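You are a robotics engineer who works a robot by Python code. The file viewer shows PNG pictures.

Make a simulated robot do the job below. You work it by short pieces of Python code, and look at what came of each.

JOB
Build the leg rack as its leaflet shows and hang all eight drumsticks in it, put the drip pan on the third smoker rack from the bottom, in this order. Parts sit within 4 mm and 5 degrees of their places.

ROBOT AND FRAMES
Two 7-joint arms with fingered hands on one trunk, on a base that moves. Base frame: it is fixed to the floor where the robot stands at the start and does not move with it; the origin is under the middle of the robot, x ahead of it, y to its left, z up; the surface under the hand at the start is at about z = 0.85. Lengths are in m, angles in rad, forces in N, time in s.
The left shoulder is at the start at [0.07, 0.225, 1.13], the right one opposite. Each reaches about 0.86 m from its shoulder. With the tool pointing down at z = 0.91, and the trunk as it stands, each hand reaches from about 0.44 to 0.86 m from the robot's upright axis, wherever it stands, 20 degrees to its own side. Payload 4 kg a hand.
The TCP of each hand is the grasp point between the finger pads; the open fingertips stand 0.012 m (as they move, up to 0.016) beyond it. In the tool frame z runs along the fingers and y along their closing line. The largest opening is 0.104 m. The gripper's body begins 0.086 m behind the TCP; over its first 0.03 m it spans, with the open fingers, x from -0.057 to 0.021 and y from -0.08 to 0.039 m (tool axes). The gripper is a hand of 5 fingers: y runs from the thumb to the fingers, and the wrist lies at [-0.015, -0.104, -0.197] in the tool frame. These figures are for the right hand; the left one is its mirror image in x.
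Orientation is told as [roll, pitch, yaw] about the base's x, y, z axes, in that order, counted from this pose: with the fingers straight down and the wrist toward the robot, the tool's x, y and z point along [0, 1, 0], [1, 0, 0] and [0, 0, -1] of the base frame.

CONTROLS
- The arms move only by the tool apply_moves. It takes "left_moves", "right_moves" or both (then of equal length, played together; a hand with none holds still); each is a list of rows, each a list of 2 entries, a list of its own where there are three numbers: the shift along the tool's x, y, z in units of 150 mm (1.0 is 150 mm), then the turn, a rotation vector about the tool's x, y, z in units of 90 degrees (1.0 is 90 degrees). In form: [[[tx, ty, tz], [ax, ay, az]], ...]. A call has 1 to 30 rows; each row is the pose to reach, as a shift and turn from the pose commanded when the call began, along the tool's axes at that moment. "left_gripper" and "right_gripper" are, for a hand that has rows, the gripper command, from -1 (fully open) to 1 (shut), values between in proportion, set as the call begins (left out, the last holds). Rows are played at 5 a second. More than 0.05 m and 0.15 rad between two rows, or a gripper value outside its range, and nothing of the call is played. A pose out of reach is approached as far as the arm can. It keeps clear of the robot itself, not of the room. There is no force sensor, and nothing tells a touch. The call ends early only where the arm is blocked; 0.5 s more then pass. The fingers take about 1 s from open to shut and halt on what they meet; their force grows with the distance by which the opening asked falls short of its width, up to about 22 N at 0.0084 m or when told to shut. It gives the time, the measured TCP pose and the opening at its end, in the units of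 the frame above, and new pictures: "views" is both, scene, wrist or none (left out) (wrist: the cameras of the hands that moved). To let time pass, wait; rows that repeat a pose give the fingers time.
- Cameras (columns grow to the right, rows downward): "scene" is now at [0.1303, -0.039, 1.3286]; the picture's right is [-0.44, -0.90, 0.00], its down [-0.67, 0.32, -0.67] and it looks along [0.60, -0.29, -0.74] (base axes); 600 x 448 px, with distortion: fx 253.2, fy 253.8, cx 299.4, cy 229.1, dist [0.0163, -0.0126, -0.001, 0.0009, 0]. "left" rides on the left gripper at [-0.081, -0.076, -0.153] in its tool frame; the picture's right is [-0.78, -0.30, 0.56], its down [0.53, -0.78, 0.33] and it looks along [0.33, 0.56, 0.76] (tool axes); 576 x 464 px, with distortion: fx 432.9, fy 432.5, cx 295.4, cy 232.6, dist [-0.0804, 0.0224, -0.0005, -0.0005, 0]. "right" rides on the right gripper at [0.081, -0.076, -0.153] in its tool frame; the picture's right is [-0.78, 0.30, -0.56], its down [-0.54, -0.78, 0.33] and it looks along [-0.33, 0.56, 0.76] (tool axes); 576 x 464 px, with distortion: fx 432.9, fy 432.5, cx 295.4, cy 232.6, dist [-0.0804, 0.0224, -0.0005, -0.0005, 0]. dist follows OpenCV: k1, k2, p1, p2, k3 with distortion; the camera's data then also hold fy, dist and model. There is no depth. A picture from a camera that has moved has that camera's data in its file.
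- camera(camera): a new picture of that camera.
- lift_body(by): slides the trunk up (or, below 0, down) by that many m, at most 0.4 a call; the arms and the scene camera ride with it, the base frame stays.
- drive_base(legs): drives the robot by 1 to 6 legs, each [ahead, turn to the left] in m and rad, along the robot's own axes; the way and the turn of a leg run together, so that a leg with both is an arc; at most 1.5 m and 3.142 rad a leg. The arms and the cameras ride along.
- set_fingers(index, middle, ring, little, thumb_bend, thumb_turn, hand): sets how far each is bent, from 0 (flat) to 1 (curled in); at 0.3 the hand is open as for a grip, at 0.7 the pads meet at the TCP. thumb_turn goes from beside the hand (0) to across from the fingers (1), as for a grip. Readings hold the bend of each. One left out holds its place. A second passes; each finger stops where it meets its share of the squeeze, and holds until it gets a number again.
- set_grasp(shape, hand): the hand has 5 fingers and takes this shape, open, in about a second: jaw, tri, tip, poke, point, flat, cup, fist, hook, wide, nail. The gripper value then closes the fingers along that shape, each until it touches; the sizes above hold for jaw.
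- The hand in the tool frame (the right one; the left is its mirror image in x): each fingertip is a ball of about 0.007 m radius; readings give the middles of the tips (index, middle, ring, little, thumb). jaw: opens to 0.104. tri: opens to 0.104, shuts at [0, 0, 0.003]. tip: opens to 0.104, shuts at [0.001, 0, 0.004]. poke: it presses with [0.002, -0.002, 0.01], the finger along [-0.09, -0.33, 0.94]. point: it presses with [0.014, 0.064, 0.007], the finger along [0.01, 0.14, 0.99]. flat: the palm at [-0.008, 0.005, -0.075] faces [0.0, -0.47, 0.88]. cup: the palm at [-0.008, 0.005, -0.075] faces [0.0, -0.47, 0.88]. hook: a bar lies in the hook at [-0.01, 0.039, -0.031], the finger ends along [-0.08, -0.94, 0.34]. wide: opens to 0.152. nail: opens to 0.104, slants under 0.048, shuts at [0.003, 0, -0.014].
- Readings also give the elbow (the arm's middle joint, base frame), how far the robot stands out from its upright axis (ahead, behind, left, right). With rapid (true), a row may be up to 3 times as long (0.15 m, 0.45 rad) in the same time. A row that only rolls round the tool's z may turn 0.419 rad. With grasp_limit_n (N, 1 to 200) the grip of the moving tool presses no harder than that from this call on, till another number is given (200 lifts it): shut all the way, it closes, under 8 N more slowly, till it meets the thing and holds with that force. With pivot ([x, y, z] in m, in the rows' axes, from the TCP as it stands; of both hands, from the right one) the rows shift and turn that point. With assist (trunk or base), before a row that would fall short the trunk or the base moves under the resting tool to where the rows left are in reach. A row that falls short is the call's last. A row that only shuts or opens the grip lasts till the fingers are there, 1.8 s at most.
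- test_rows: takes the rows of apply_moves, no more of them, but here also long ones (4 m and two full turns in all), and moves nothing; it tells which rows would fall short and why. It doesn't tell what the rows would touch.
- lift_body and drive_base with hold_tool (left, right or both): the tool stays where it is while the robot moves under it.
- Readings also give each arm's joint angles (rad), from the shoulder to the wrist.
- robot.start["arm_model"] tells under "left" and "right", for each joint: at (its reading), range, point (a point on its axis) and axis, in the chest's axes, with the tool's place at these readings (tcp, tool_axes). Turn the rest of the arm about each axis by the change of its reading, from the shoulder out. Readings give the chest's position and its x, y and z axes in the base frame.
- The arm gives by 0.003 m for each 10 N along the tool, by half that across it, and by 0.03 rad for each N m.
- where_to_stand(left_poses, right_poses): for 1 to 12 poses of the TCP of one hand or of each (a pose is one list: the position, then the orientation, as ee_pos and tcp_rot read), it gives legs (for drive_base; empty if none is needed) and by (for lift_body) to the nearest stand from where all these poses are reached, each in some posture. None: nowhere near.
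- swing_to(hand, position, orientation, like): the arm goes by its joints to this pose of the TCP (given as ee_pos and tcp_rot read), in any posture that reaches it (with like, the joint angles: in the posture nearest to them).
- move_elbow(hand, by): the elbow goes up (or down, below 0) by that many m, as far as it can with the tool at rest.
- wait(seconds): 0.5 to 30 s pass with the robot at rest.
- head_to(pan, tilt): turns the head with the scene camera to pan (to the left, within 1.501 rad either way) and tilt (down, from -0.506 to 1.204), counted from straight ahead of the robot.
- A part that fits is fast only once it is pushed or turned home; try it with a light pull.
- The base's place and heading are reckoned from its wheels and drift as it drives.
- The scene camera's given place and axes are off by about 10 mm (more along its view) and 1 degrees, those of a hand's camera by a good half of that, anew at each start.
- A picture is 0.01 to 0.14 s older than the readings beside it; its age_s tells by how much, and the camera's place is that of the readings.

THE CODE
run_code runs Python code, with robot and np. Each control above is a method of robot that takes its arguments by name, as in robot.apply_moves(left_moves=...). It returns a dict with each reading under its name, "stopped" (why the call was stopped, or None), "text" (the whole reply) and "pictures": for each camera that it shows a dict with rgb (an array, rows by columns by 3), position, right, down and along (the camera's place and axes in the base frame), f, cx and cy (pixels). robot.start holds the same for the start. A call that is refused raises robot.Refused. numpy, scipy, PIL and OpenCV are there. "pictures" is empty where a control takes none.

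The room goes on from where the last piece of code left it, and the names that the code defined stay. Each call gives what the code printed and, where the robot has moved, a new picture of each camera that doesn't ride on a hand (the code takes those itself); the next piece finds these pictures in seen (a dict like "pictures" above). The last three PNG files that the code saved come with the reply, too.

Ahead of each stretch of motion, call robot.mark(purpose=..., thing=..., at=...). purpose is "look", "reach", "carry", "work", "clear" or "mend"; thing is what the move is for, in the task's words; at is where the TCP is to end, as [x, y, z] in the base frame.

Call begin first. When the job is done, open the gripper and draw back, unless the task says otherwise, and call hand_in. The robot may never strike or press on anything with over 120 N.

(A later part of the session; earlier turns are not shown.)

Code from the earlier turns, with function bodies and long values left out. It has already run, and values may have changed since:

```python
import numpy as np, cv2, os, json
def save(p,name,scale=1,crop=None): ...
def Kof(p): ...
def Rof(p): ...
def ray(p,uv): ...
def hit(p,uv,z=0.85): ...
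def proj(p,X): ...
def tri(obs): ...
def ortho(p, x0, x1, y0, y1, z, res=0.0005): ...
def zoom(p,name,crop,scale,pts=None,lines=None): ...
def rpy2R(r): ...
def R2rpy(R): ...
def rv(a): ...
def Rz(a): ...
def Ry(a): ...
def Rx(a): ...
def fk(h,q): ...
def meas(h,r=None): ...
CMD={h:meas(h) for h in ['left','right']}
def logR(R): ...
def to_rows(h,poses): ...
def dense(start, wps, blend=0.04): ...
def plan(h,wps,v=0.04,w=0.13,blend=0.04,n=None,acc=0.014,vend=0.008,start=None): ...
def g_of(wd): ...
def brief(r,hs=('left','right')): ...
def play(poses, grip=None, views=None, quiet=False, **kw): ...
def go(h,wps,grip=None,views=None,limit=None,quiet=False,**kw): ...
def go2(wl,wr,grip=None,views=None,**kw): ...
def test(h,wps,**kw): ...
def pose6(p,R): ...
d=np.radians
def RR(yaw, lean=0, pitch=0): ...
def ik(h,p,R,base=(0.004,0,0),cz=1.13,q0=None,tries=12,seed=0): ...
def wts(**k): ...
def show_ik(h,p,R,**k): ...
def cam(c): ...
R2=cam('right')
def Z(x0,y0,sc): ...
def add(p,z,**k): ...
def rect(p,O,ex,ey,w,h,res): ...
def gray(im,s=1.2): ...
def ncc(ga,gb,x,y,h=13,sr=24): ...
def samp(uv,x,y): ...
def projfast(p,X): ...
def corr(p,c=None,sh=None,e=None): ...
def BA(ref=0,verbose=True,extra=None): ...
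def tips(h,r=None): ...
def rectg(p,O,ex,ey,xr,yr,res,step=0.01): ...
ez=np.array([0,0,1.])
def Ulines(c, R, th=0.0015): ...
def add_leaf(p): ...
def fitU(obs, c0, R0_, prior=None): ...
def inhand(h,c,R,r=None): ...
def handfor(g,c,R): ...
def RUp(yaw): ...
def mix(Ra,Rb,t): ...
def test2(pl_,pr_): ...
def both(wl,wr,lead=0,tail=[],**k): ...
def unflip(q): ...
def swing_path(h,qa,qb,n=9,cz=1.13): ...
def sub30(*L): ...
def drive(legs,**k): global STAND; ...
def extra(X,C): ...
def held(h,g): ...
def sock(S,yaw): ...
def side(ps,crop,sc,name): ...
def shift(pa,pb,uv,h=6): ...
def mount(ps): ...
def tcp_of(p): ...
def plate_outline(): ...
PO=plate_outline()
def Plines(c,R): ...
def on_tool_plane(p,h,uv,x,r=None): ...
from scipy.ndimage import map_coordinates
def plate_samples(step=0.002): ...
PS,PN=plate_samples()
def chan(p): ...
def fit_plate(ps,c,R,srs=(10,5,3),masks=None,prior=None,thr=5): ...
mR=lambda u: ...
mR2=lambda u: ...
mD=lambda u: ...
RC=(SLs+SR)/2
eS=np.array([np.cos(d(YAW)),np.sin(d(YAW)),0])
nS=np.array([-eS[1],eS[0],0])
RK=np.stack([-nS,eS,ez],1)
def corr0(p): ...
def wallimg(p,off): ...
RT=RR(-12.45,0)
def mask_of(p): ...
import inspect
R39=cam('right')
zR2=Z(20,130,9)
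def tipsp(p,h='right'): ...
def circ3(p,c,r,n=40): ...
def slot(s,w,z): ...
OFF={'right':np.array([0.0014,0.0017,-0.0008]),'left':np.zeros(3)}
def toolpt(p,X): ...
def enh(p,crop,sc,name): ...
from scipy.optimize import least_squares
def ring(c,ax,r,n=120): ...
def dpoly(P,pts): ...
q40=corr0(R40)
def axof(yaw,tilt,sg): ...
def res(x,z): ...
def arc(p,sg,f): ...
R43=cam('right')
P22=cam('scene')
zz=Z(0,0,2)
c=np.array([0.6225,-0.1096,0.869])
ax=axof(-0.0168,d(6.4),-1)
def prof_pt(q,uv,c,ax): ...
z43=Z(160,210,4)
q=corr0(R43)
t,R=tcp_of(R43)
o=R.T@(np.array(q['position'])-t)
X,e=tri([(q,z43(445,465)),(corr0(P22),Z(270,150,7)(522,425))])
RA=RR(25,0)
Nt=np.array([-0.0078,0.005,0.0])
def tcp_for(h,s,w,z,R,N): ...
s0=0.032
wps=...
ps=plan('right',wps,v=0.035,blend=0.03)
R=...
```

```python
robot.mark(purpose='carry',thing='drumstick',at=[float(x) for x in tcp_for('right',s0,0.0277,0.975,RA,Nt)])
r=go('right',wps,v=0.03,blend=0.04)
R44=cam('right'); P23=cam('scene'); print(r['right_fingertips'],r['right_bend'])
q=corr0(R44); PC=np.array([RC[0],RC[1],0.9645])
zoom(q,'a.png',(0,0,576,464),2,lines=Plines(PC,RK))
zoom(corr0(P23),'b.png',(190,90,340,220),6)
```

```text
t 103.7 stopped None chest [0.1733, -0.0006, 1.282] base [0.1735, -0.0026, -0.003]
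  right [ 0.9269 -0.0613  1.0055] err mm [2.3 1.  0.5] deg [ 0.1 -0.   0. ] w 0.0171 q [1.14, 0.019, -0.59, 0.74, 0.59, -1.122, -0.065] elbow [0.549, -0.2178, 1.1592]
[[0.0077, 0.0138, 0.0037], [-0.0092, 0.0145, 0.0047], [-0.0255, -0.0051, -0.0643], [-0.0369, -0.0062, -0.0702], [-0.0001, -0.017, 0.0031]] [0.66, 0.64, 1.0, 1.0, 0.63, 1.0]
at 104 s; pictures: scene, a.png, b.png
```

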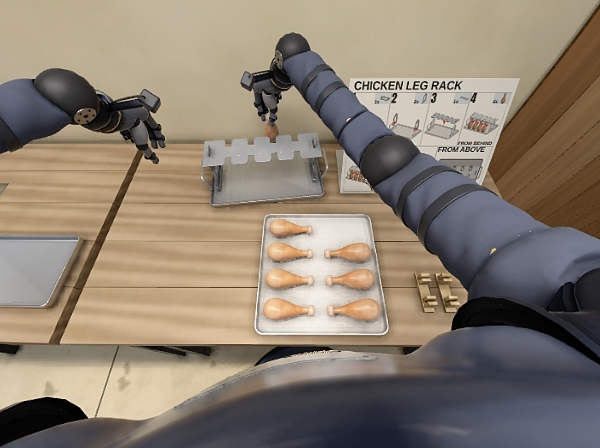

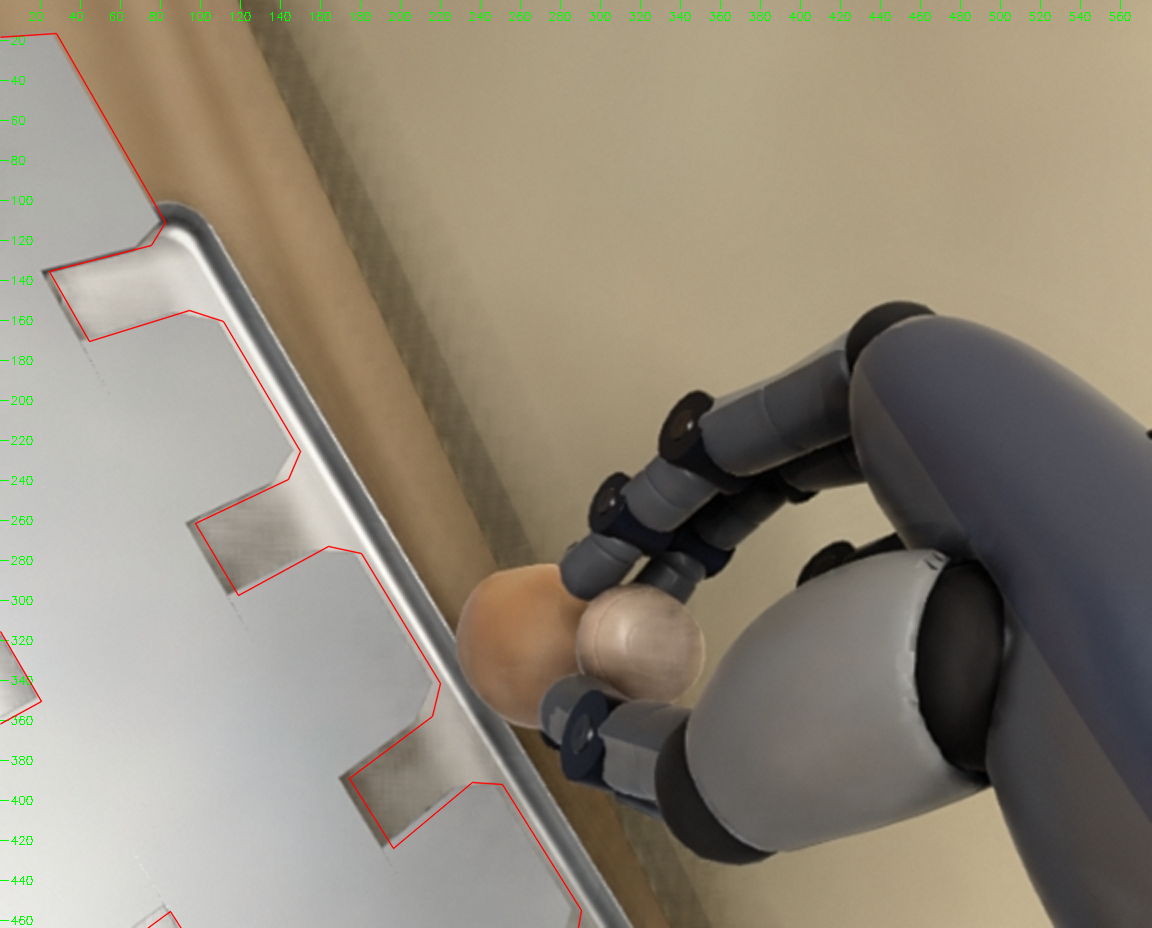

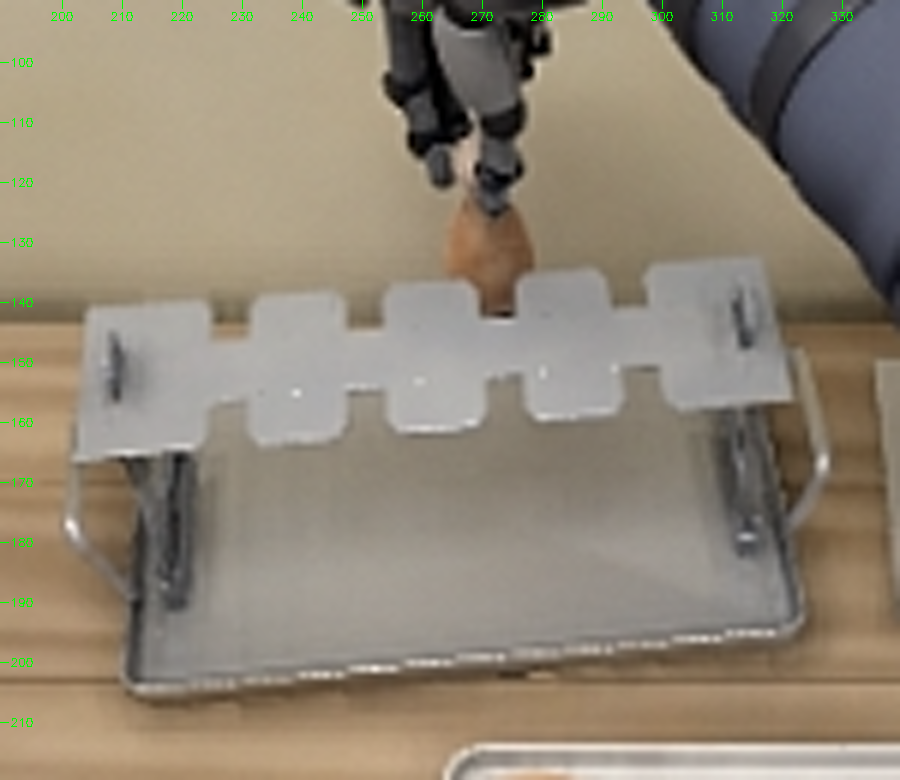

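```python
def rk(X,c=None,R=None):
    c=PC if c is None else c; R=RK if R is None else R
    return np.round(R.T@(X-c)*1000,1)
def platefit(p,mask=None):
    q=corr0(p)
    pr=lambda c,R:[R[0,2]/0.004,R[1,2]/0.004,(c[2]-0.9645)/0.003]
    c,R=fit_plate([q],PC,RK,srs=(7,4,2),masks=[mask],prior=pr,thr=3); return q,c,R
q,c44,Rp44=platefit(R44); print(rk(c44),np.degrees(logR(Rp44@RK.T)))
zoom(q,'a.png',(0,100,360,464),3,lines=Plines(c44,Rp44))
t,R=tcp_of(R44); print('tcp',rk(t,c44,Rp44),'tips',[rk(x,c44,Rp44) for x in tipsp(R44)[[0,1,4]]])
zs=Z(190,90,6)
X,e=tri([(q,(268,322.5)),(corr0(P23),zs(491,252))]); print('body',rk(X,c44,Rp44),toolpt(R44,X),e)
X,e=tri([(q,(320,322)),(corr0(P23),zs(474,160))]); print('knob',rk(X,c44,Rp44),toolpt(R44,X),e)
zoom(corr0(P23),'b.png',(245,100,295,150),18,lines=Plines(PC,RK),pts=np.vstack([tipsp(R44)[[0,1,4]],t+R@[-0.0045,0.001,-0.004]]))
```

```text
n 130 median 0.24
[-1.4 -1.5 -2.7] [-0.1346 -2.4471 -0.2442]
tcp [26.5 73.4 40.4] tips [array([12.8, 81.2, 36.4]), array([27. , 90.4, 35. ]), array([35.2, 58.7, 37.9])]
body [ 30.1  89.9 -18.1] [-0.0126  0.0143  0.0579] [array([2.2, 1.6]), array([-0.4,  0.2])]
knob [29.1 70.4 52.2] [-0.0005 -0.0043 -0.0116] [array([-0.7, -0.3]), array([ 0.1, -0.1])]
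at 104 s; pictures: a.png, b.png
```

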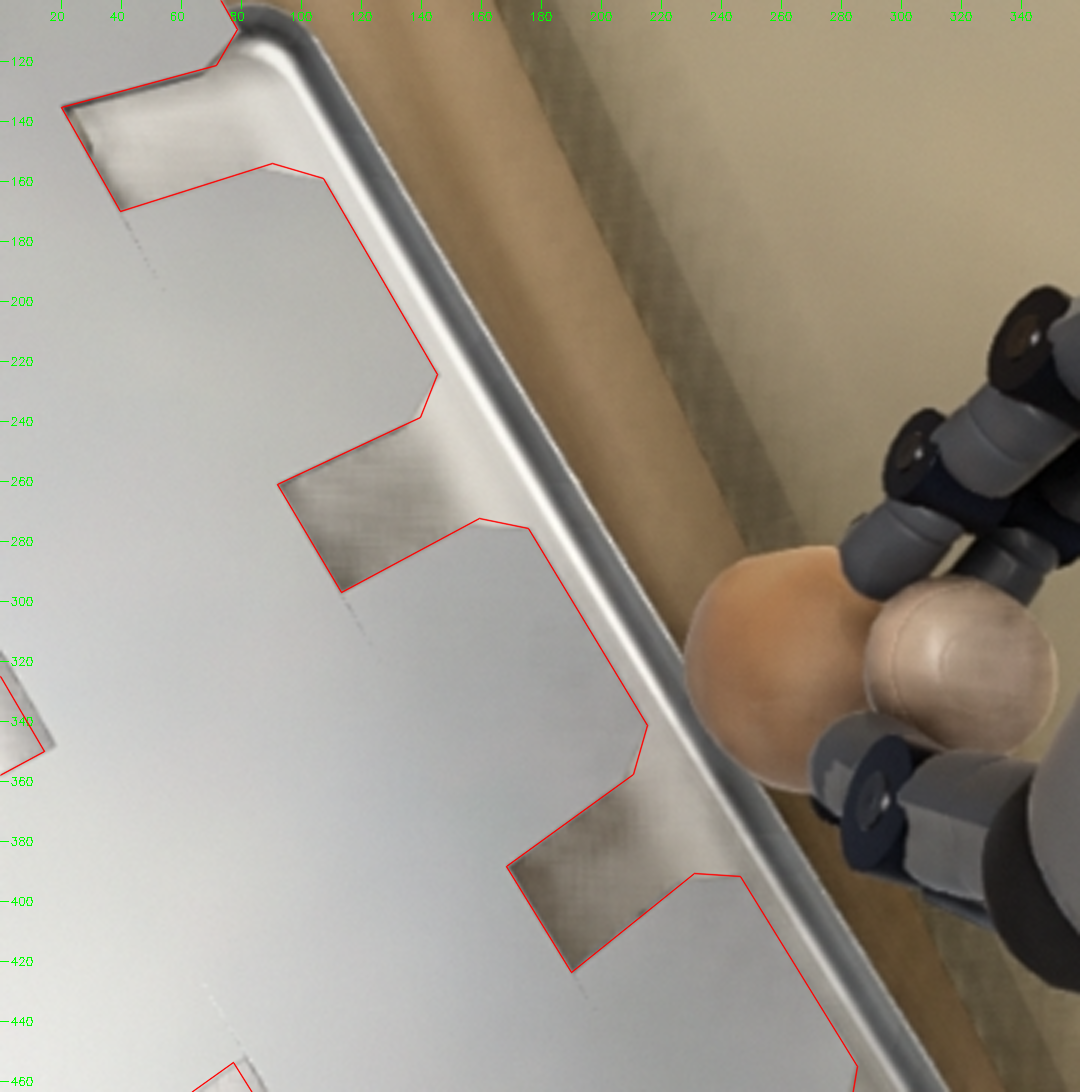

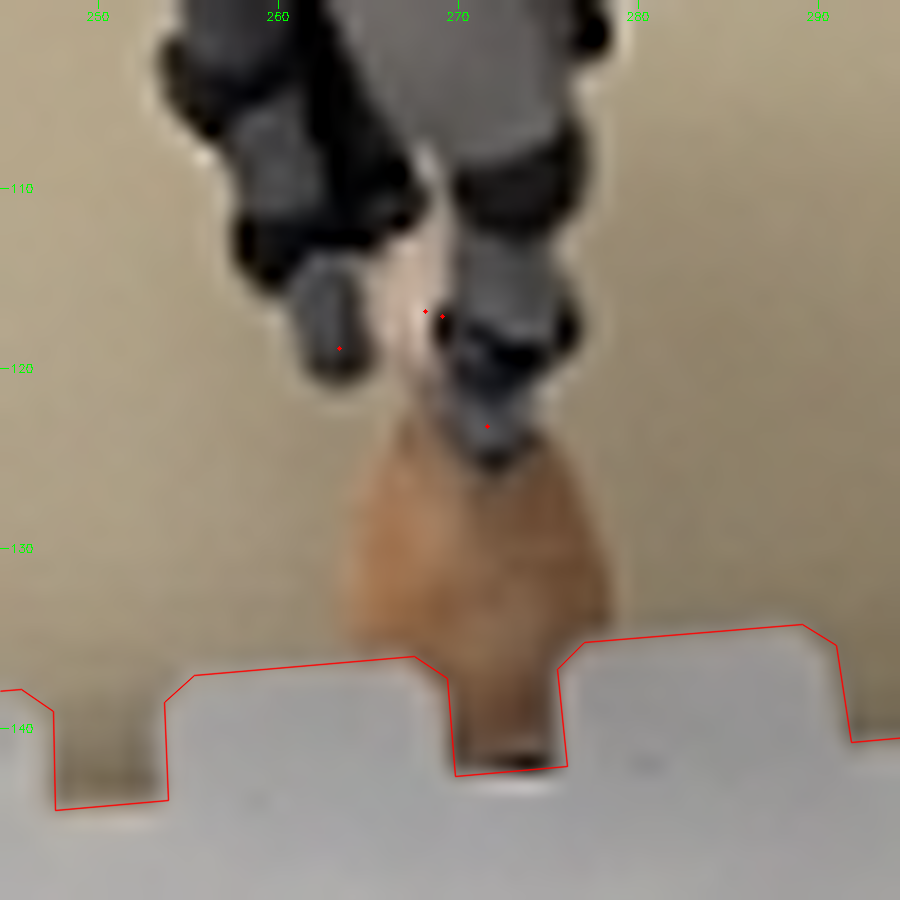

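```python
def platefit(p,mask=None,srs=(7,4,2),zs=0.003,c0=None,ret=False):
    q=corr0(p); g=chan(q); c=(PC if c0 is None else c0).copy(); R=RK.copy()
    for sr in srs:
        X=c+PS[:,:1]*R[:,0]+PS[:,1:]*R[:,1]; u=projfast(q,X)
        Tn=np.stack([PN[:,1],-PN[:,0]],1); u2=projfast(q,X+0.0005*(Tn[:,:1]*R[:,0]+Tn[:,1:]*R[:,1])); t=u2-u; t/=np.linalg.norm(t,axis=1)[:,None]
        n=np.stack([-t[:,1],t[:,0]],1); u3=projfast(q,X+0.0005*(PN[:,:1]*R[:,0]+PN[:,1:]*R[:,1])); n*=np.sign(((u3-u)*n).sum(1))[:,None]
        ok=(u[:,0]>sr+2)&(u[:,0]<g.shape[1]-sr-2)&(u[:,1]>sr+2)&(u[:,1]<g.shape[0]-sr-2)&((X-q['position'])@q['along']>0.05)
        if mask is not None: ok&=mask(u)
        o=np.arange(-sr,sr+0.01,0.25); G=map_coordinates(g,[u[:,1:]+o*n[:,1:],u[:,:1]+o*n[:,:1]],order=1)
        D=np.abs(G[:,4:]-G[:,:-4]); j=D.argmax(1); st=D.max(1); ok&=(st>4)&(j>0)&(j<D.shape[1]-1)
        tg=(u+o[2:-2][j][:,None]*n)[ok]; S=PS[ok]; nn=n[ok]
        def res(x):
            R_=Rz(x[3])@R; e=((projfast(q,c+x[:3]+S[:,:1]*R_[:,0]+S[:,1:]*R_[:,1])-tg)*nn).sum(1)
            return np.r_[np.sign(e)*0.7*np.sqrt(np.log1p((e/0.7)**2)),(c[2]+x[2]-0.9645)/zs]
        s_=least_squares(res,np.zeros(4),x_scale=0.003); c=c+s_.x[:3]; R=Rz(s_.x[3])@R
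    print('plate n',len(S),'med',np.round(np.median(np.abs(s_.fun)),2),'shift',rk(c),'yaw',np.round(np.degrees(logR(R@RK.T))[2],2))
    return q,c,R
q,c44,Rp44=platefit(R44)
t,R=tcp_of(R44); print('tcp',rk(t,c44,Rp44),'tips',[rk(x,c44,Rp44) for x in tipsp(R44)[[0,1,4]]],'neck',rk(t+R@[-0.0078,0.005,0.0127],c44,Rp44))
zoom(q,'a.png',(0,100,360,464),3,lines=Plines(c44,Rp44))
```

```text
plate n 120 med 0.28 shift [-1.   1.2 -1.2] yaw 0.66
tcp [27.2 68.6 42. ] tips [array([13.7, 76.8, 38.3]), array([28. , 85.7, 37.3]), array([35.7, 53.9, 38.8])] neck [31.5 76.8 29.3]
at 104 s; pictures: a.png
```

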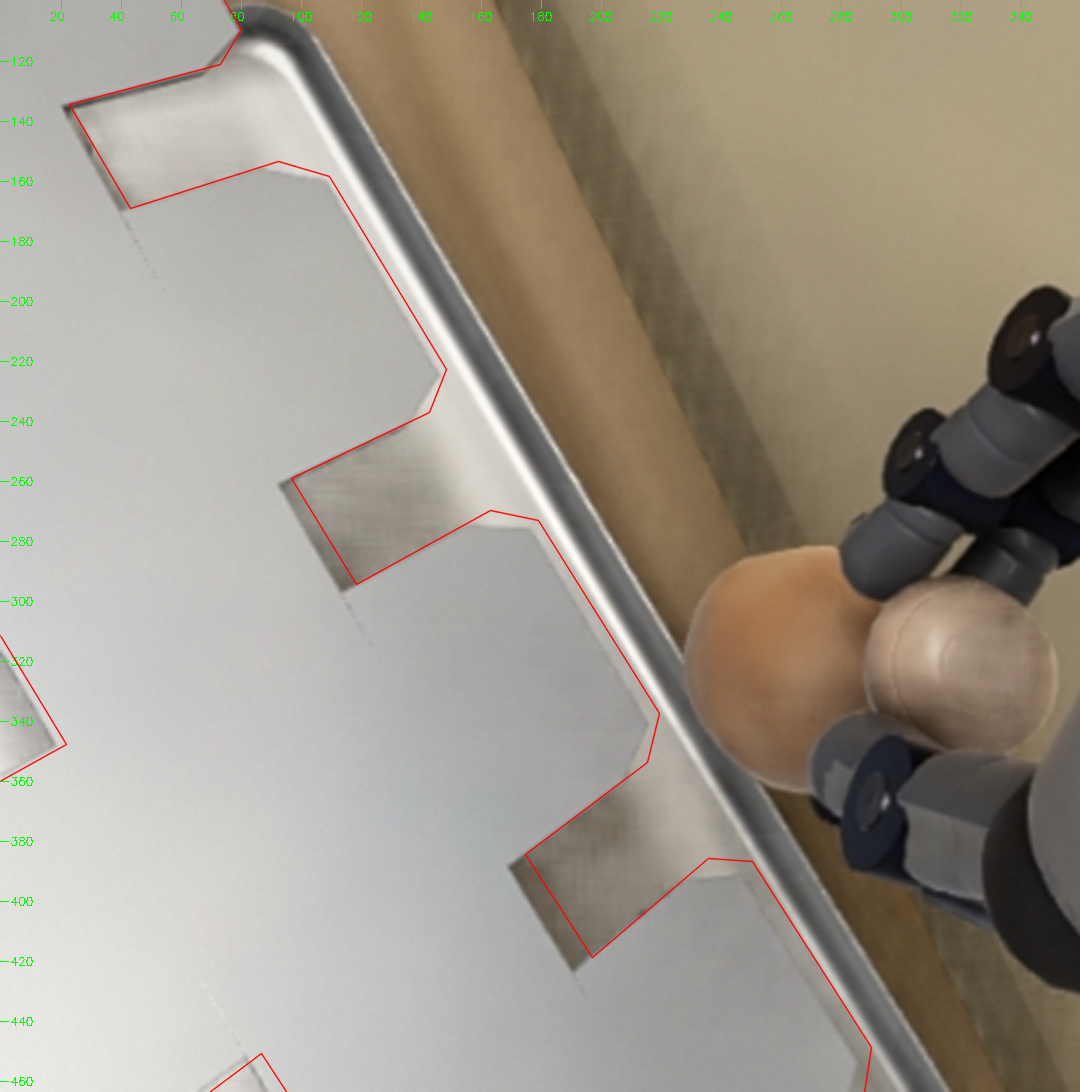

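```python
CO=np.unique(np.round(np.vstack(PO),5),axis=0); print(CO[(CO[:,0]>0)&(CO[:,0]<0.06)&(CO[:,1]>0)])
def cornerfit(p,uvs,zs=0.002):
    q=corr0(p); uvs=np.array(uvs,float); U=projfast(q,PC+CO[:,:1]*RK[:,0]+CO[:,1:]*RK[:,1])
    S=CO[[np.linalg.norm(U-u,axis=1).argmin() for u in uvs]]
    def res(x):
        R_=Rz(x[3])@RK; return np.r_[((projfast(q,PC+x[:3]+S[:,:1]*R_[:,0]+S[:,1:]*R_[:,1])-uvs)/0.7).ravel(),x[2]/zs,x[3]/0.01]
    s_=least_squares(res,np.zeros(4),x_scale=0.003); c=PC+s_.x[:3]; R=Rz(s_.x[3])@RK
    print('shift',rk(c),'yaw',np.round(np.degrees(s_.x[3]),2),'rms',np.round(0.7*np.sqrt(np.mean(s_.fun[:-2]**2)),2))
    return q,c,R
zq=Z(0,100,3)
q,c44,Rp44=cornerfit(R44,[zq(*p) for p in [(63,107),(120,211),(278,484),(342,592),(507,866),(572,972),(437,374),(645,724),(530,527),(738,876)]])
print('tcp',rk(t,c44,Rp44),'tips',[rk(x,c44,Rp44) for x in tipsp(R44)[[0,1,4]]],'neck',rk(t+R@[-0.0078,0.005,0.0127],c44,Rp44))
zoom(q,'a.png',(0,100,360,464),3,lines=Plines(c44,Rp44))
```

```text
[[0.018  0.05  ]
 [0.023  0.0207]
 [0.023  0.044 ]
 [0.041  0.0207]
 [0.041  0.044 ]
 [0.046  0.05  ]]
shift [-1.4 -1.4 -1.4] yaw -0.23 rms 0.38
tcp [26.5 71.6 42.2] tips [array([12.9, 79.5, 38.5]), array([27.1, 88.7, 37.5]), array([35.3, 57. , 39. ])] neck [30.7 79.9 29.5]
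at 104 s; pictures: a.png
```

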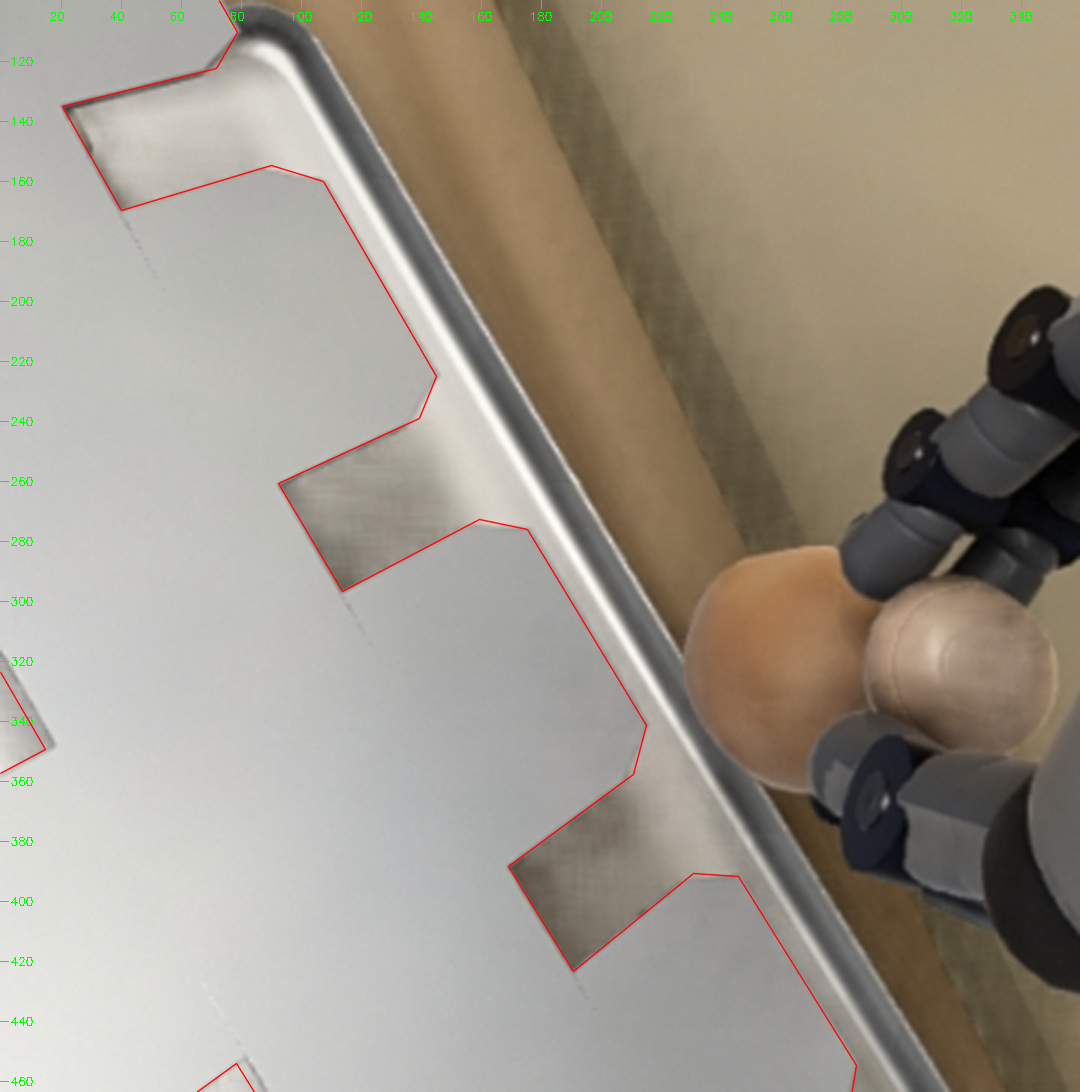

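```python
pA=CMD['right'][0].copy()
def rel(p,ds,dw,dz): return p-nS*ds+eS*dw+ez*dz
r=go('right',[(rel(pA,0.0015,-0.016,-0.028),RA),(rel(pA,0.0015,-0.036,-0.028),RA)],v=0.012,blend=0.01)
R45=cam('right'); P24=cam('scene'); print(r['right_fingertips'],r['right_bend'])
q=corr0(R45); zoom(q,'a.png',(120,180,400,464),4,lines=Plines(c44,Rp44))
zoom(corr0(P24),'b.png',(190,90,340,220),6)
t,R=tcp_of(R45); print('tcp',rk(t,c44,Rp44),'tips',[rk(x,c44,Rp44) for x in tipsp(R45)[[0,1,4]]],'neck',rk(t+R@[-0.0078,0.005,0.0127],c44,Rp44))
```

```text
t 105.1 stopped None chest [0.1732, -0.0005, 1.2818] base [0.1735, -0.0026, -0.003]
  right [ 0.8896 -0.0596  0.976 ] err mm [ 1.   0.8 -1. ] deg [-0.  -0.1  0. ] w 0.0157 q [0.99, 0.101, -0.641, 1.005, 0.565, -1.171, 0.045] elbow [0.5256, -0.2477, 1.1152]
[[0.0077, 0.0138, 0.0037], [-0.0092, 0.0145, 0.0047], [-0.0255, -0.0051, -0.0643], [-0.0369, -0.0062, -0.0702], [-0.0008, -0.0167, 0.0033]] [0.66, 0.64, 1.0, 1.0, 0.64, 1.0]
tcp [29.6 35.6 12.5] tips [array([15.9, 43.6,  8.8]), array([30.1, 52.8,  7.9]), array([38.8, 21.7,  9.2])] neck [33.8 44.  -0.2]
at 105 s; pictures: scene, a.png, b.png
```

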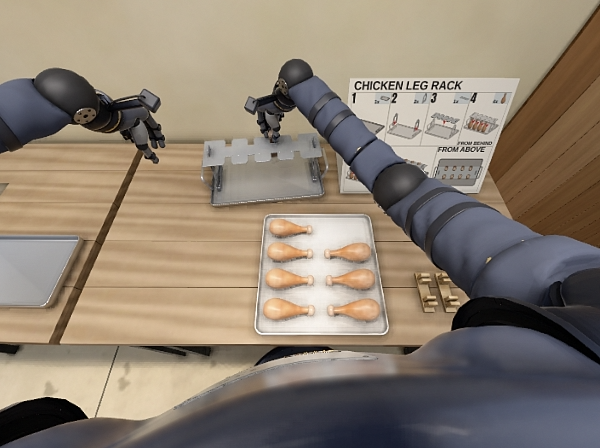

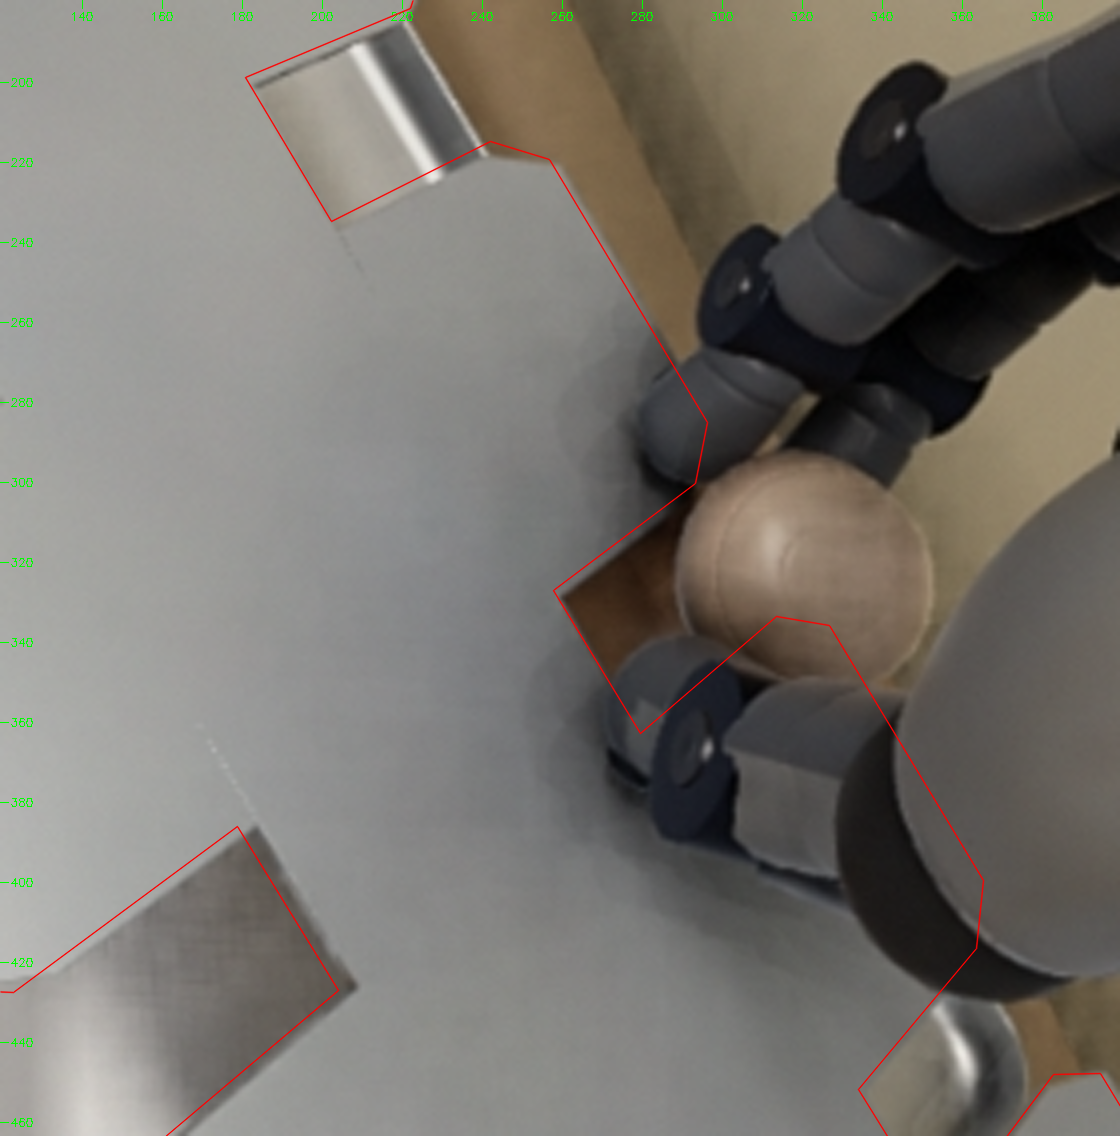

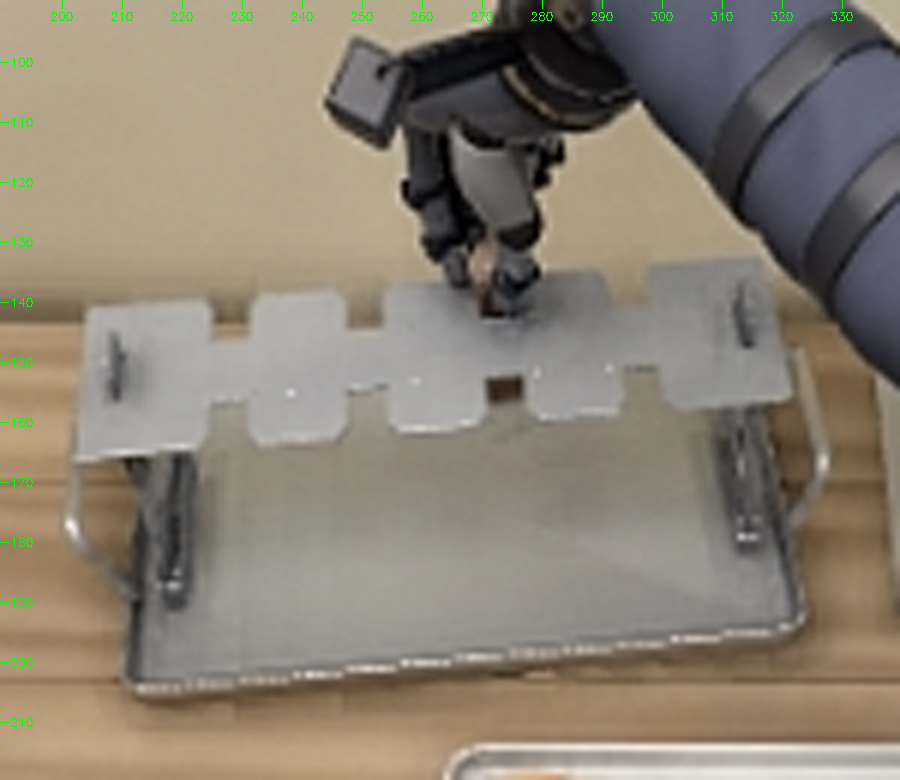

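```python
r=go('right',[(rel(pA,0.0012,-0.051,-0.028),RA)],v=0.008)
R46=cam('right'); P25=cam('scene'); print(r['right_fingertips'],r['right_bend'])
q=corr0(R46); zoom(q,'a.png',(140,180,420,464),4,lines=Plines(c44,Rp44))
print([np.round(shift(P23,P25,uv),2) for uv in ((205,165),(316,135),(321,156),(212,203))])
t,R=tcp_of(R46); print('tcp',rk(t,c44,Rp44),'neck',rk(t+R@[-0.0078,0.005,0.0127],c44,Rp44))
```

```text
t 105.9 stopped None chest [0.1733, -0.0006, 1.2817] base [0.1735, -0.0026, -0.003]
  right [ 0.8776 -0.0574  0.9777] err mm [3.9 1.3 0.7] deg [ 0.1 -0.2 -0.1] w 0.0172 q [0.949, 0.124, -0.644, 1.103, 0.55, -1.21, 0.084] elbow [0.5197, -0.2559, 1.1033]
[[0.0077, 0.0138, 0.0037], [-0.0092, 0.0145, 0.0047], [-0.0255, -0.0051, -0.0643], [-0.0369, -0.0062, -0.0702], [-0.0008, -0.0167, 0.0033]] [0.66, 0.64, 1.0, 1.0, 0.62, 1.0]
Traceback (most recent call last):
  File "code109", line 5, in <module>
    print([np.round(shift(P23,P25,uv),2) for uv in ((205,165),(316,135),(321,156),(212,203))])
           ~~~~~~~~^^^^^^^^^^^^^^^^^^^^^
TypeError: unsupported operand type(s) for *: 'NoneType' and 'float'
at 106 s; pictures: scene, a.png
```

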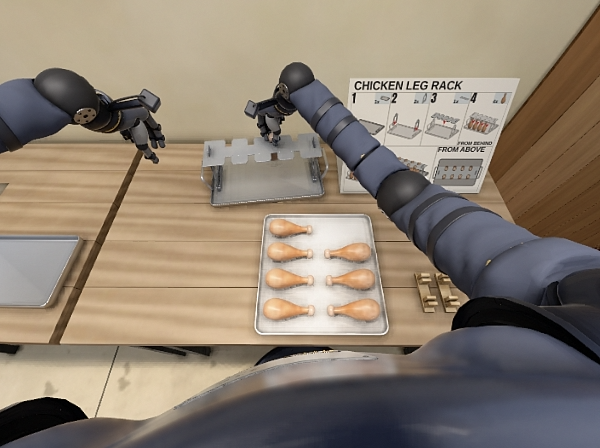

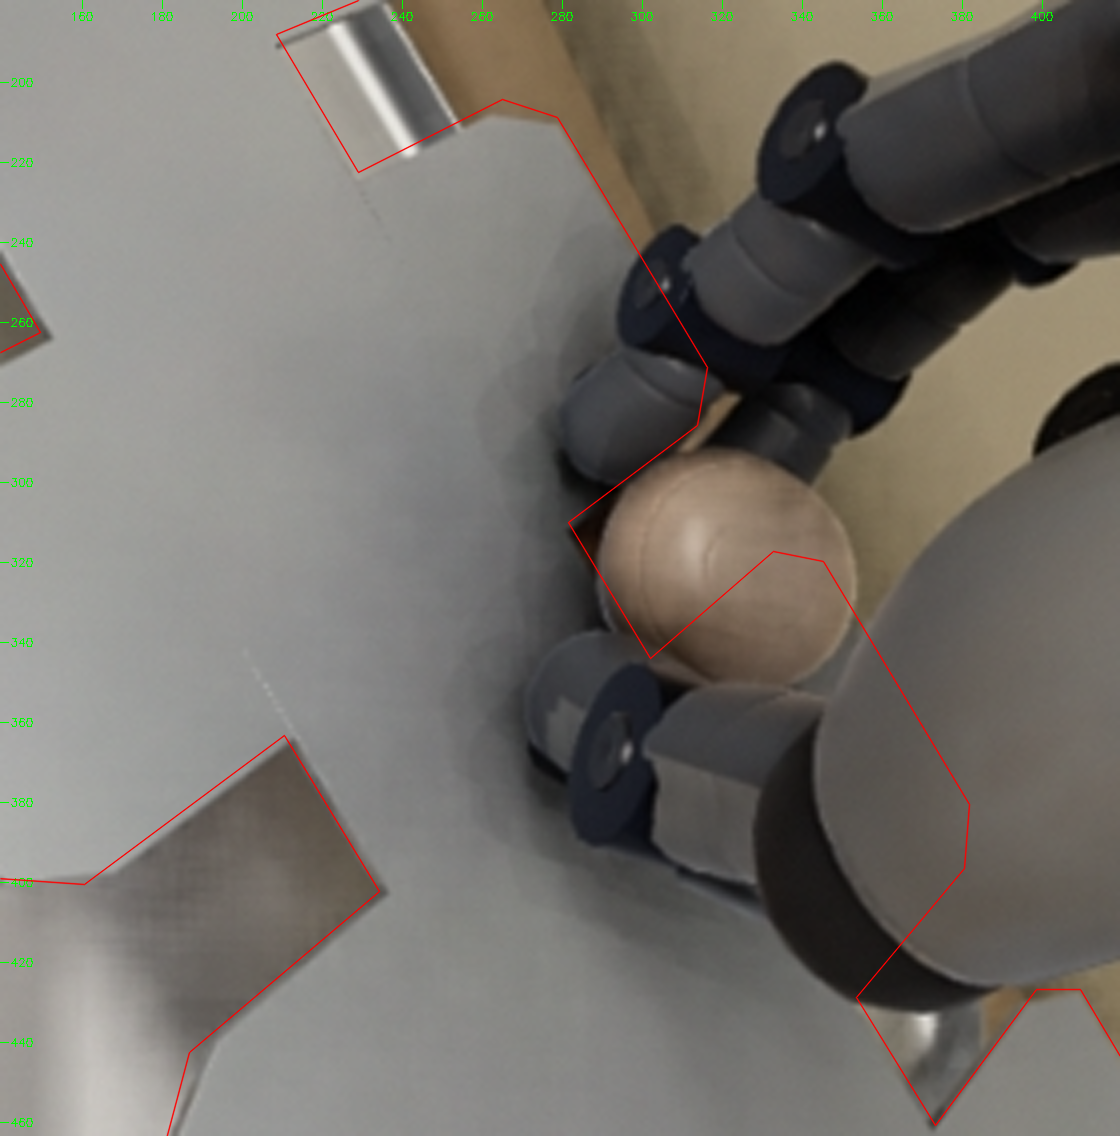

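```python
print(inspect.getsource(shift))
for uv in ((205,165),(316,135),(321,156),(212,203)): shift(P23,P25,uv)
zq=Z(140,180,4)
q,c46,Rp46=cornerfit(R46,[zq(*p) for p in [(275,46),(566,532),(292,739),(387,892),(934,1130),(52,338),(555,124),(213,1045)]])
t,R=tcp_of(R46); print('tcp',rk(t,c46,Rp46),'neck',rk(t+R@[-0.0078,0.005,0.0127],c46,Rp46),'knob',rk(t+R@[-0.0045,0.001,-0.004],c46,Rp46))
```

```text
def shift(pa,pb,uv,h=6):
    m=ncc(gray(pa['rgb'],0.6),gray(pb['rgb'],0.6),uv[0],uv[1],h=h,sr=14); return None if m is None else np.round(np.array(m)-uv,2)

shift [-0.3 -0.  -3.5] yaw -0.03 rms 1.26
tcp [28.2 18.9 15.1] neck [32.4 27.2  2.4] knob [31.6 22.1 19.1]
at 106 s; pictures: none, as the robot has not moved
```

```python
pB=CMD['right'][0].copy()
robot.mark(purpose='clear',thing='drumstick',at=[float(x) for x in rel(pB,0,0.004,0.035)])
r=play({'right':[(rel(pB,0.001,0.002,0),RA),(rel(pB,0.002,0.004,0),RA)]},{'right':g_of(0.033)})
R47=cam('right')
q=corr0(R47); zoom(q,'a.png',(140,180,420,464),4,lines=Plines(c44,Rp44))
```

```text
t 107.5 stopped None chest [0.173, -0.0006, 1.2818] base [0.1735, -0.0026, -0.003]
  right [ 0.8803 -0.0596  0.9766] err mm [ 2.8  1.5 -0.4] deg [ 0.1 -0.2 -0.1] w 0.035 q [0.958, 0.122, -0.641, 1.08, 0.557, -1.201, 0.072] elbow [0.5207, -0.2522, 1.103]
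at 108 s; pictures: scene, a.png
```

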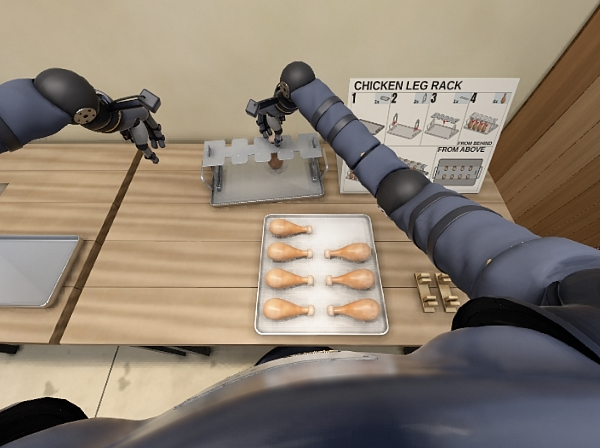

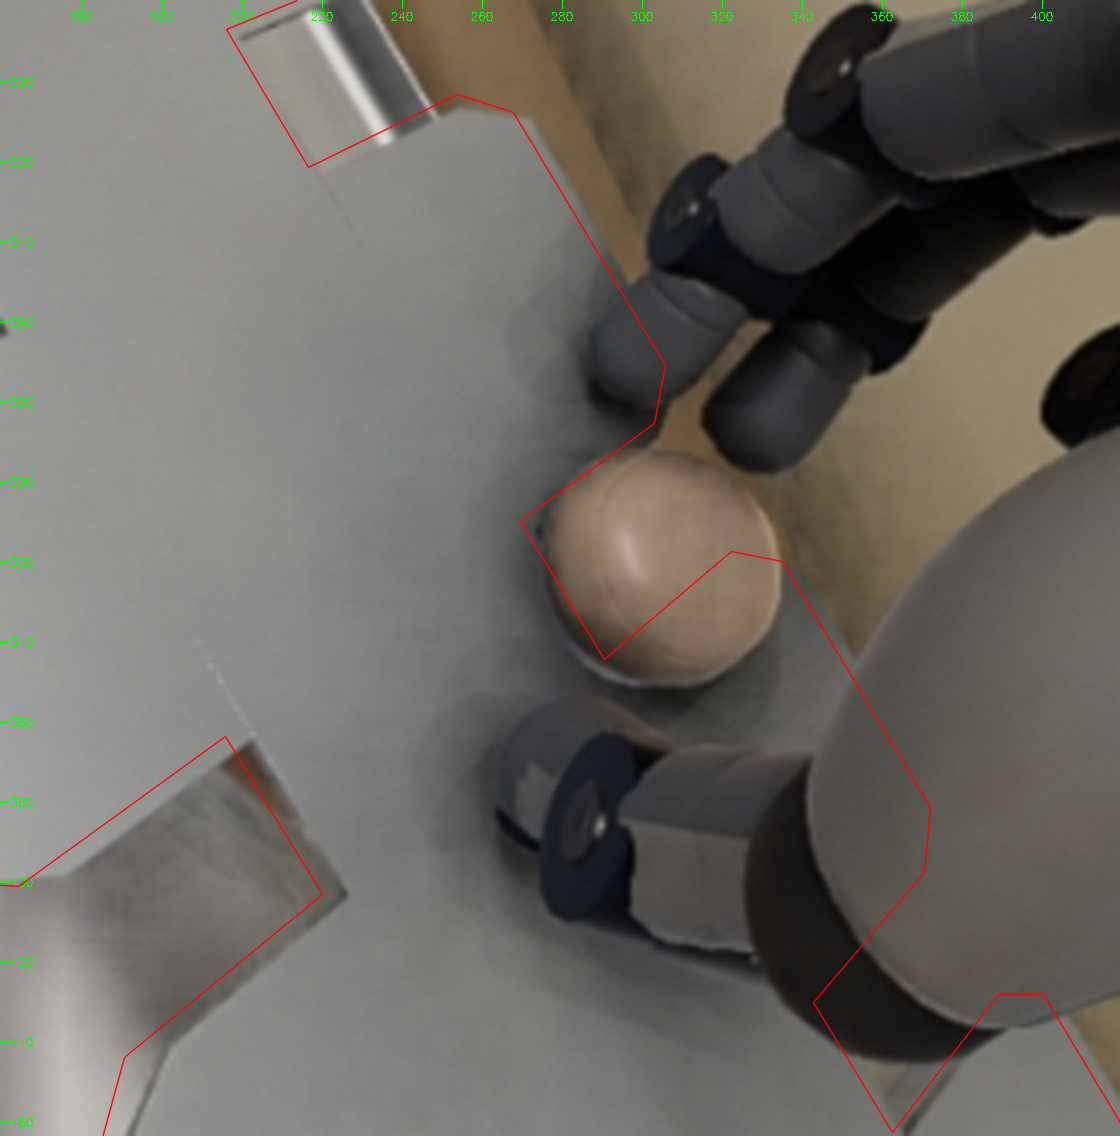

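```python
zq=Z(140,180,4)
def cfit(p,items,free=False,zs=0.002,wi=0.020):
    # items: (s,w,uv); w='i+'/'i-' for inner notch ends
    q=corr0(p); uvs=np.array([i[2] for i in items],float)
    def res(x):
        w_=wi+x[4]; S=np.array([[i[0],{'i+':w_,'i-':-w_}.get(i[1],i[1])] for i in items]); R_=Rz(x[3])@RK
        return np.r_[((projfast(q,PC+x[:3]+S[:,:1]*R_[:,0]+S[:,1:]*R_[:,1])-uvs)/0.7).ravel(),x[2]/zs,x[3]/0.01,x[4]/(0.01 if free else 1e-5)]
    s_=least_squares(res,np.zeros(5),x_scale=0.003); c=PC+s_.x[:3]; R=Rz(s_.x[3])@RK
    print('shift',rk(c),'yaw',np.round(np.degrees(s_.x[3]),2),'wi',round(wi+s_.x[4],4),'rms',np.round(0.7*np.sqrt(np.mean(s_.fun[:-3]**2)),2))
    return q,c,R
it=[(-0.041,'i+',zq(238,39)),(-0.023,'i+',zq(319,174)),(0.023,'i+',zq(535,531)),(0.023,'i-',zq(255,741)),(0.041,'i-',zq(348,895)),(-0.018,0.05,zq(530,119)),(0.087,'i+',zq(826,1003)),(0.041,-0.044,zq(168,1045)),(0.023,-0.044,zq(68,875))]
it=[i for i in it if i[0]!=0.087]
q,c47,Rp47=cfit(R47,it,free=True)
for h in (0.005,0.007): print(rk(hit(q,zq(664,570),c47[2]+h),c47,Rp47))
```

```text
shift [ 0.5  2.1 -4.3] yaw 0.59 wi 0.0207 rms 1.44
[35.6 28.6  5. ]
[35.1 27.1  7. ]
at 108 s; pictures: none, as the robot has not moved
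```

```python
z44=Z(0,100,3); z45=Z(120,180,4); z46=Z(140,180,4)
# (notch index k: s=(k)*pitch, side -1 left/+1 right, row +1 far/-1 near, kind 'i' inner, 'm' mouth start, 'o' outer)
D44=[(-1.5,-1,1,'i',z44(63,107)),(-1.5,1,1,'i',z44(120,211)),(-.5,-1,1,'i',z44(278,484)),(-.5,1,1,'i',z44(342,592)),(.5,-1,1,'i',z44(507,866)),(.5,1,1,'i',z44(572,972)),(-.5,-1,1,'o',z44(437,374)),(.5,-1,1,'o',z44(645,724)),(-.5,1,1,'o',z44(530,527)),(.5,1,1,'o',z44(738,876)),(-.5,1,-1,'i',z44(55,746))]
D45=[(-.5,-1,1,'i',z45(251,89)),(-.5,1,1,'i',z45(337,232)),(.5,-1,1,'i',z45(559,598)),(.5,-1,-1,'i',z45(258,826)),(.5,1,-1,'i',z45(358,987)),(-.5,1,1,'o',z45(558,163))]
D46=[(-.5,-1,1,'i',z46(275,46)),(.5,-1,1,'i',z46(566,532)),(.5,-1,-1,'i',z46(292,739)),(.5,1,-1,'i',z46(387,892)),(1.5,1,1,'i',z46(934,1130)),(-.5,1,-1,'i',z46(52,338)),(-.5,1,1,'o',z46(555,124)),(.5,1,-1,'m',z46(213,1045))]
D47=[(-.5,-1,1,'i',zq(238,39)),(-.5,1,1,'i',zq(319,174)),(.5,-1,1,'i',zq(535,531)),(.5,-1,-1,'i',zq(255,741)),(.5,1,-1,'i',zq(348,895)),(-.5,1,1,'o',zq(530,119)),(.5,1,-1,'m',zq(168,1045)),(.5,-1,-1,'m',zq(68,875))]
DS=[(corr0(R44),D44),(corr0(R45),D45),(corr0(R46),D46),(corr0(R47),D47)]
def cpt(g,k,sd,row,kind):
    pitch,hw,wi,wm,wo,ch=g
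    return [k*pitch+sd*(hw+(ch if kind=='o' else 0)),row*{'i':wi,'m':wm,'o':wo}[kind]]
g0=np.array([0.064,0.009,0.0207,0.044,0.05,0.005])
def resg(x,pr=False):
    g=g0+x[:6]; R_=Rz(x[9])@RK; o=[]
    for i,(q,D) in enumerate(DS):
        S=np.array([cpt(g,*a[:4]) for a in D]); e=projfast(q,PC+x[6:9]+x[10+3*i:13+3*i]+S[:,:1]*R_[:,0]+S[:,1:]*R_[:,1])-np.array([a[4] for a in D])
        if pr: print(np.round(e,1).tolist())
        o.append(e.ravel()/0.6)
    return np.concatenate(o+[x[10:]/0.001,[x[0]/0.0003,x[8]/0.002,x[9]/0.01]])
s_=least_squares(resg,np.zeros(22),x_scale=0.002); x=s_.x; resg(x,True)
print(np.round((g0+x[:6])*1000,1),rk(PC+x[6:9]),np.degrees(x[9]),np.round(x[10:].reshape(4,3)*1000,1))
GP=g0+x[:6]; c47=PC+x[6:9]+x[19:22]; Rp47=Rz(x[9])@RK
for h in (0.005,0.007): print(rk(hit(DS[3][0],zq(664,570),c47[2]+h),c47,Rp47))
```

```text
[[-0.7, 0.2], [-0.1, 0.2], [-0.1, 0.2], [-0.3, -0.1], [0.2, 0.1], [0.3, -0.3], [0.2, 0.5], [0.7, -0.0], [-0.4, 0.5], [0.5, -0.5], [0.0, -0.5]]
[[0.2, -0.5], [0.1, -0.5], [0.1, 0.1], [-0.2, 0.0], [-0.1, 0.1], [-0.2, 0.8]]
[[-0.2, -0.1], [0.2, 0.1], [0.2, 0.1], [0.1, 0.1], [-0.3, 0.6], [-0.5, -0.0], [0.5, 0.2], [0.1, -0.8]]
[[0.4, -0.1], [0.6, 0.5], [-0.1, -0.2], [-0.5, -0.5], [0.2, -0.2], [-0.5, 0.1], [0.4, -0.0], [-0.7, 0.6]]
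[63.9  8.9 20.  41.7 49.7  5.1] [-0.5 -0.6 -1.4] -0.14639053249168607 [[-0.1  0.9  0. ]
 [ 0.3 -0.3 -0.4]
 [-0.7  0.1 -0.5]
 [ 0.5 -0.8  0.5]]
[34.6 28.8  5. ]
[34.2 27.3  7. ]
at 108 s; pictures: none, as the robot has not moved
```

```python
PC=np.array([RC[0],RC[1],0.9645])+RK@np.array([-0.0005,-0.0006,-0.0013])
for o in PO:
    o[:,1]=np.where(np.abs(np.abs(o[:,1])-0.0207)<1e-4,np.sign(o[:,1])*0.020,o[:,1]); o[:,1]=np.where(np.abs(np.abs(o[:,1])-0.044)<1e-4,np.sign(o[:,1])*0.042,o[:,1])
CO=np.unique(np.round(np.vstack(PO),5),axis=0)
def slot(s,w,z): return np.array([PC[0],PC[1],0])-nS*s+eS*w+ez*z
Ka=hit(corr0(R2),zR2(592,758),0.869); Kb=hit(corr0(R39),Z(0,0,2)(177,874),0.869); print(Ka,Kb)
K=(Ka+Kb)/2
Gc=K+[-0.0012,-0.0022,0]; Gc[2]=0.8688
p0=CMD['right'][0]
wps=[(p0+[0,0,0.045],RA),(np.array([0.74,-0.10,1.02]),mix(RA,RT,0.45)),(Gc+[0,0,0.075],RT),(Gc,RT)]
test('right',wps,blend=0.04)
robot.mark(purpose='reach',thing='drumstick',at=[float(x) for x in Gc])
r=go('right',wps,v=0.04,blend=0.04)
R48=cam('right'); print(r['right_fingertips'])
def showtips(p,h,name,crop=None,sc=4):
    T=tipsp(p,h); q=corr0(p)
    crop=crop or ((190,220,420,430) if h=='right' else (170,220,400,430))
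    zoom(q,name,crop,sc,pts=T[[0,1,4]],lines=[circ3(q,T[i],0.007) for i in (0,1,4)])
showtips(R48,'right','a.png')
```

```text
[ 0.5443 -0.1415  0.869 ] [ 0.5455 -0.14    0.869 ]
right 15 rows: every row is in reach
right fingertips at the last pose, as now bent (base frame): [[0.57, -0.139, 0.865], [0.567, -0.155, 0.865], [0.534, -0.165, 0.926], [0.529, -0.175, 0.932], [0.521, -0.136, 0.866]]
t 111.1 stopped None chest [0.1721, -0.0005, 1.2798] base [0.1735, -0.0026, -0.003]
  right [ 0.5446 -0.1416  0.8686] err mm [ 0.9  1.4 -0.2] deg [ 0.1  0.2 -0. ] w 0.035 q [0.037, 0.534, -0.792, 2.274, -0.183, -1.606, 1.101] elbow [0.2662, -0.3802, 0.99]
[[0.0085, 0.0235, 0.0042], [-0.009, 0.0234, 0.0047], [-0.0255, -0.007, -0.0552], [-0.0367, -0.0092, -0.0616], [-0.0002, -0.0244, 0.0025]]
at 111 s; pictures: scene, a.png
```

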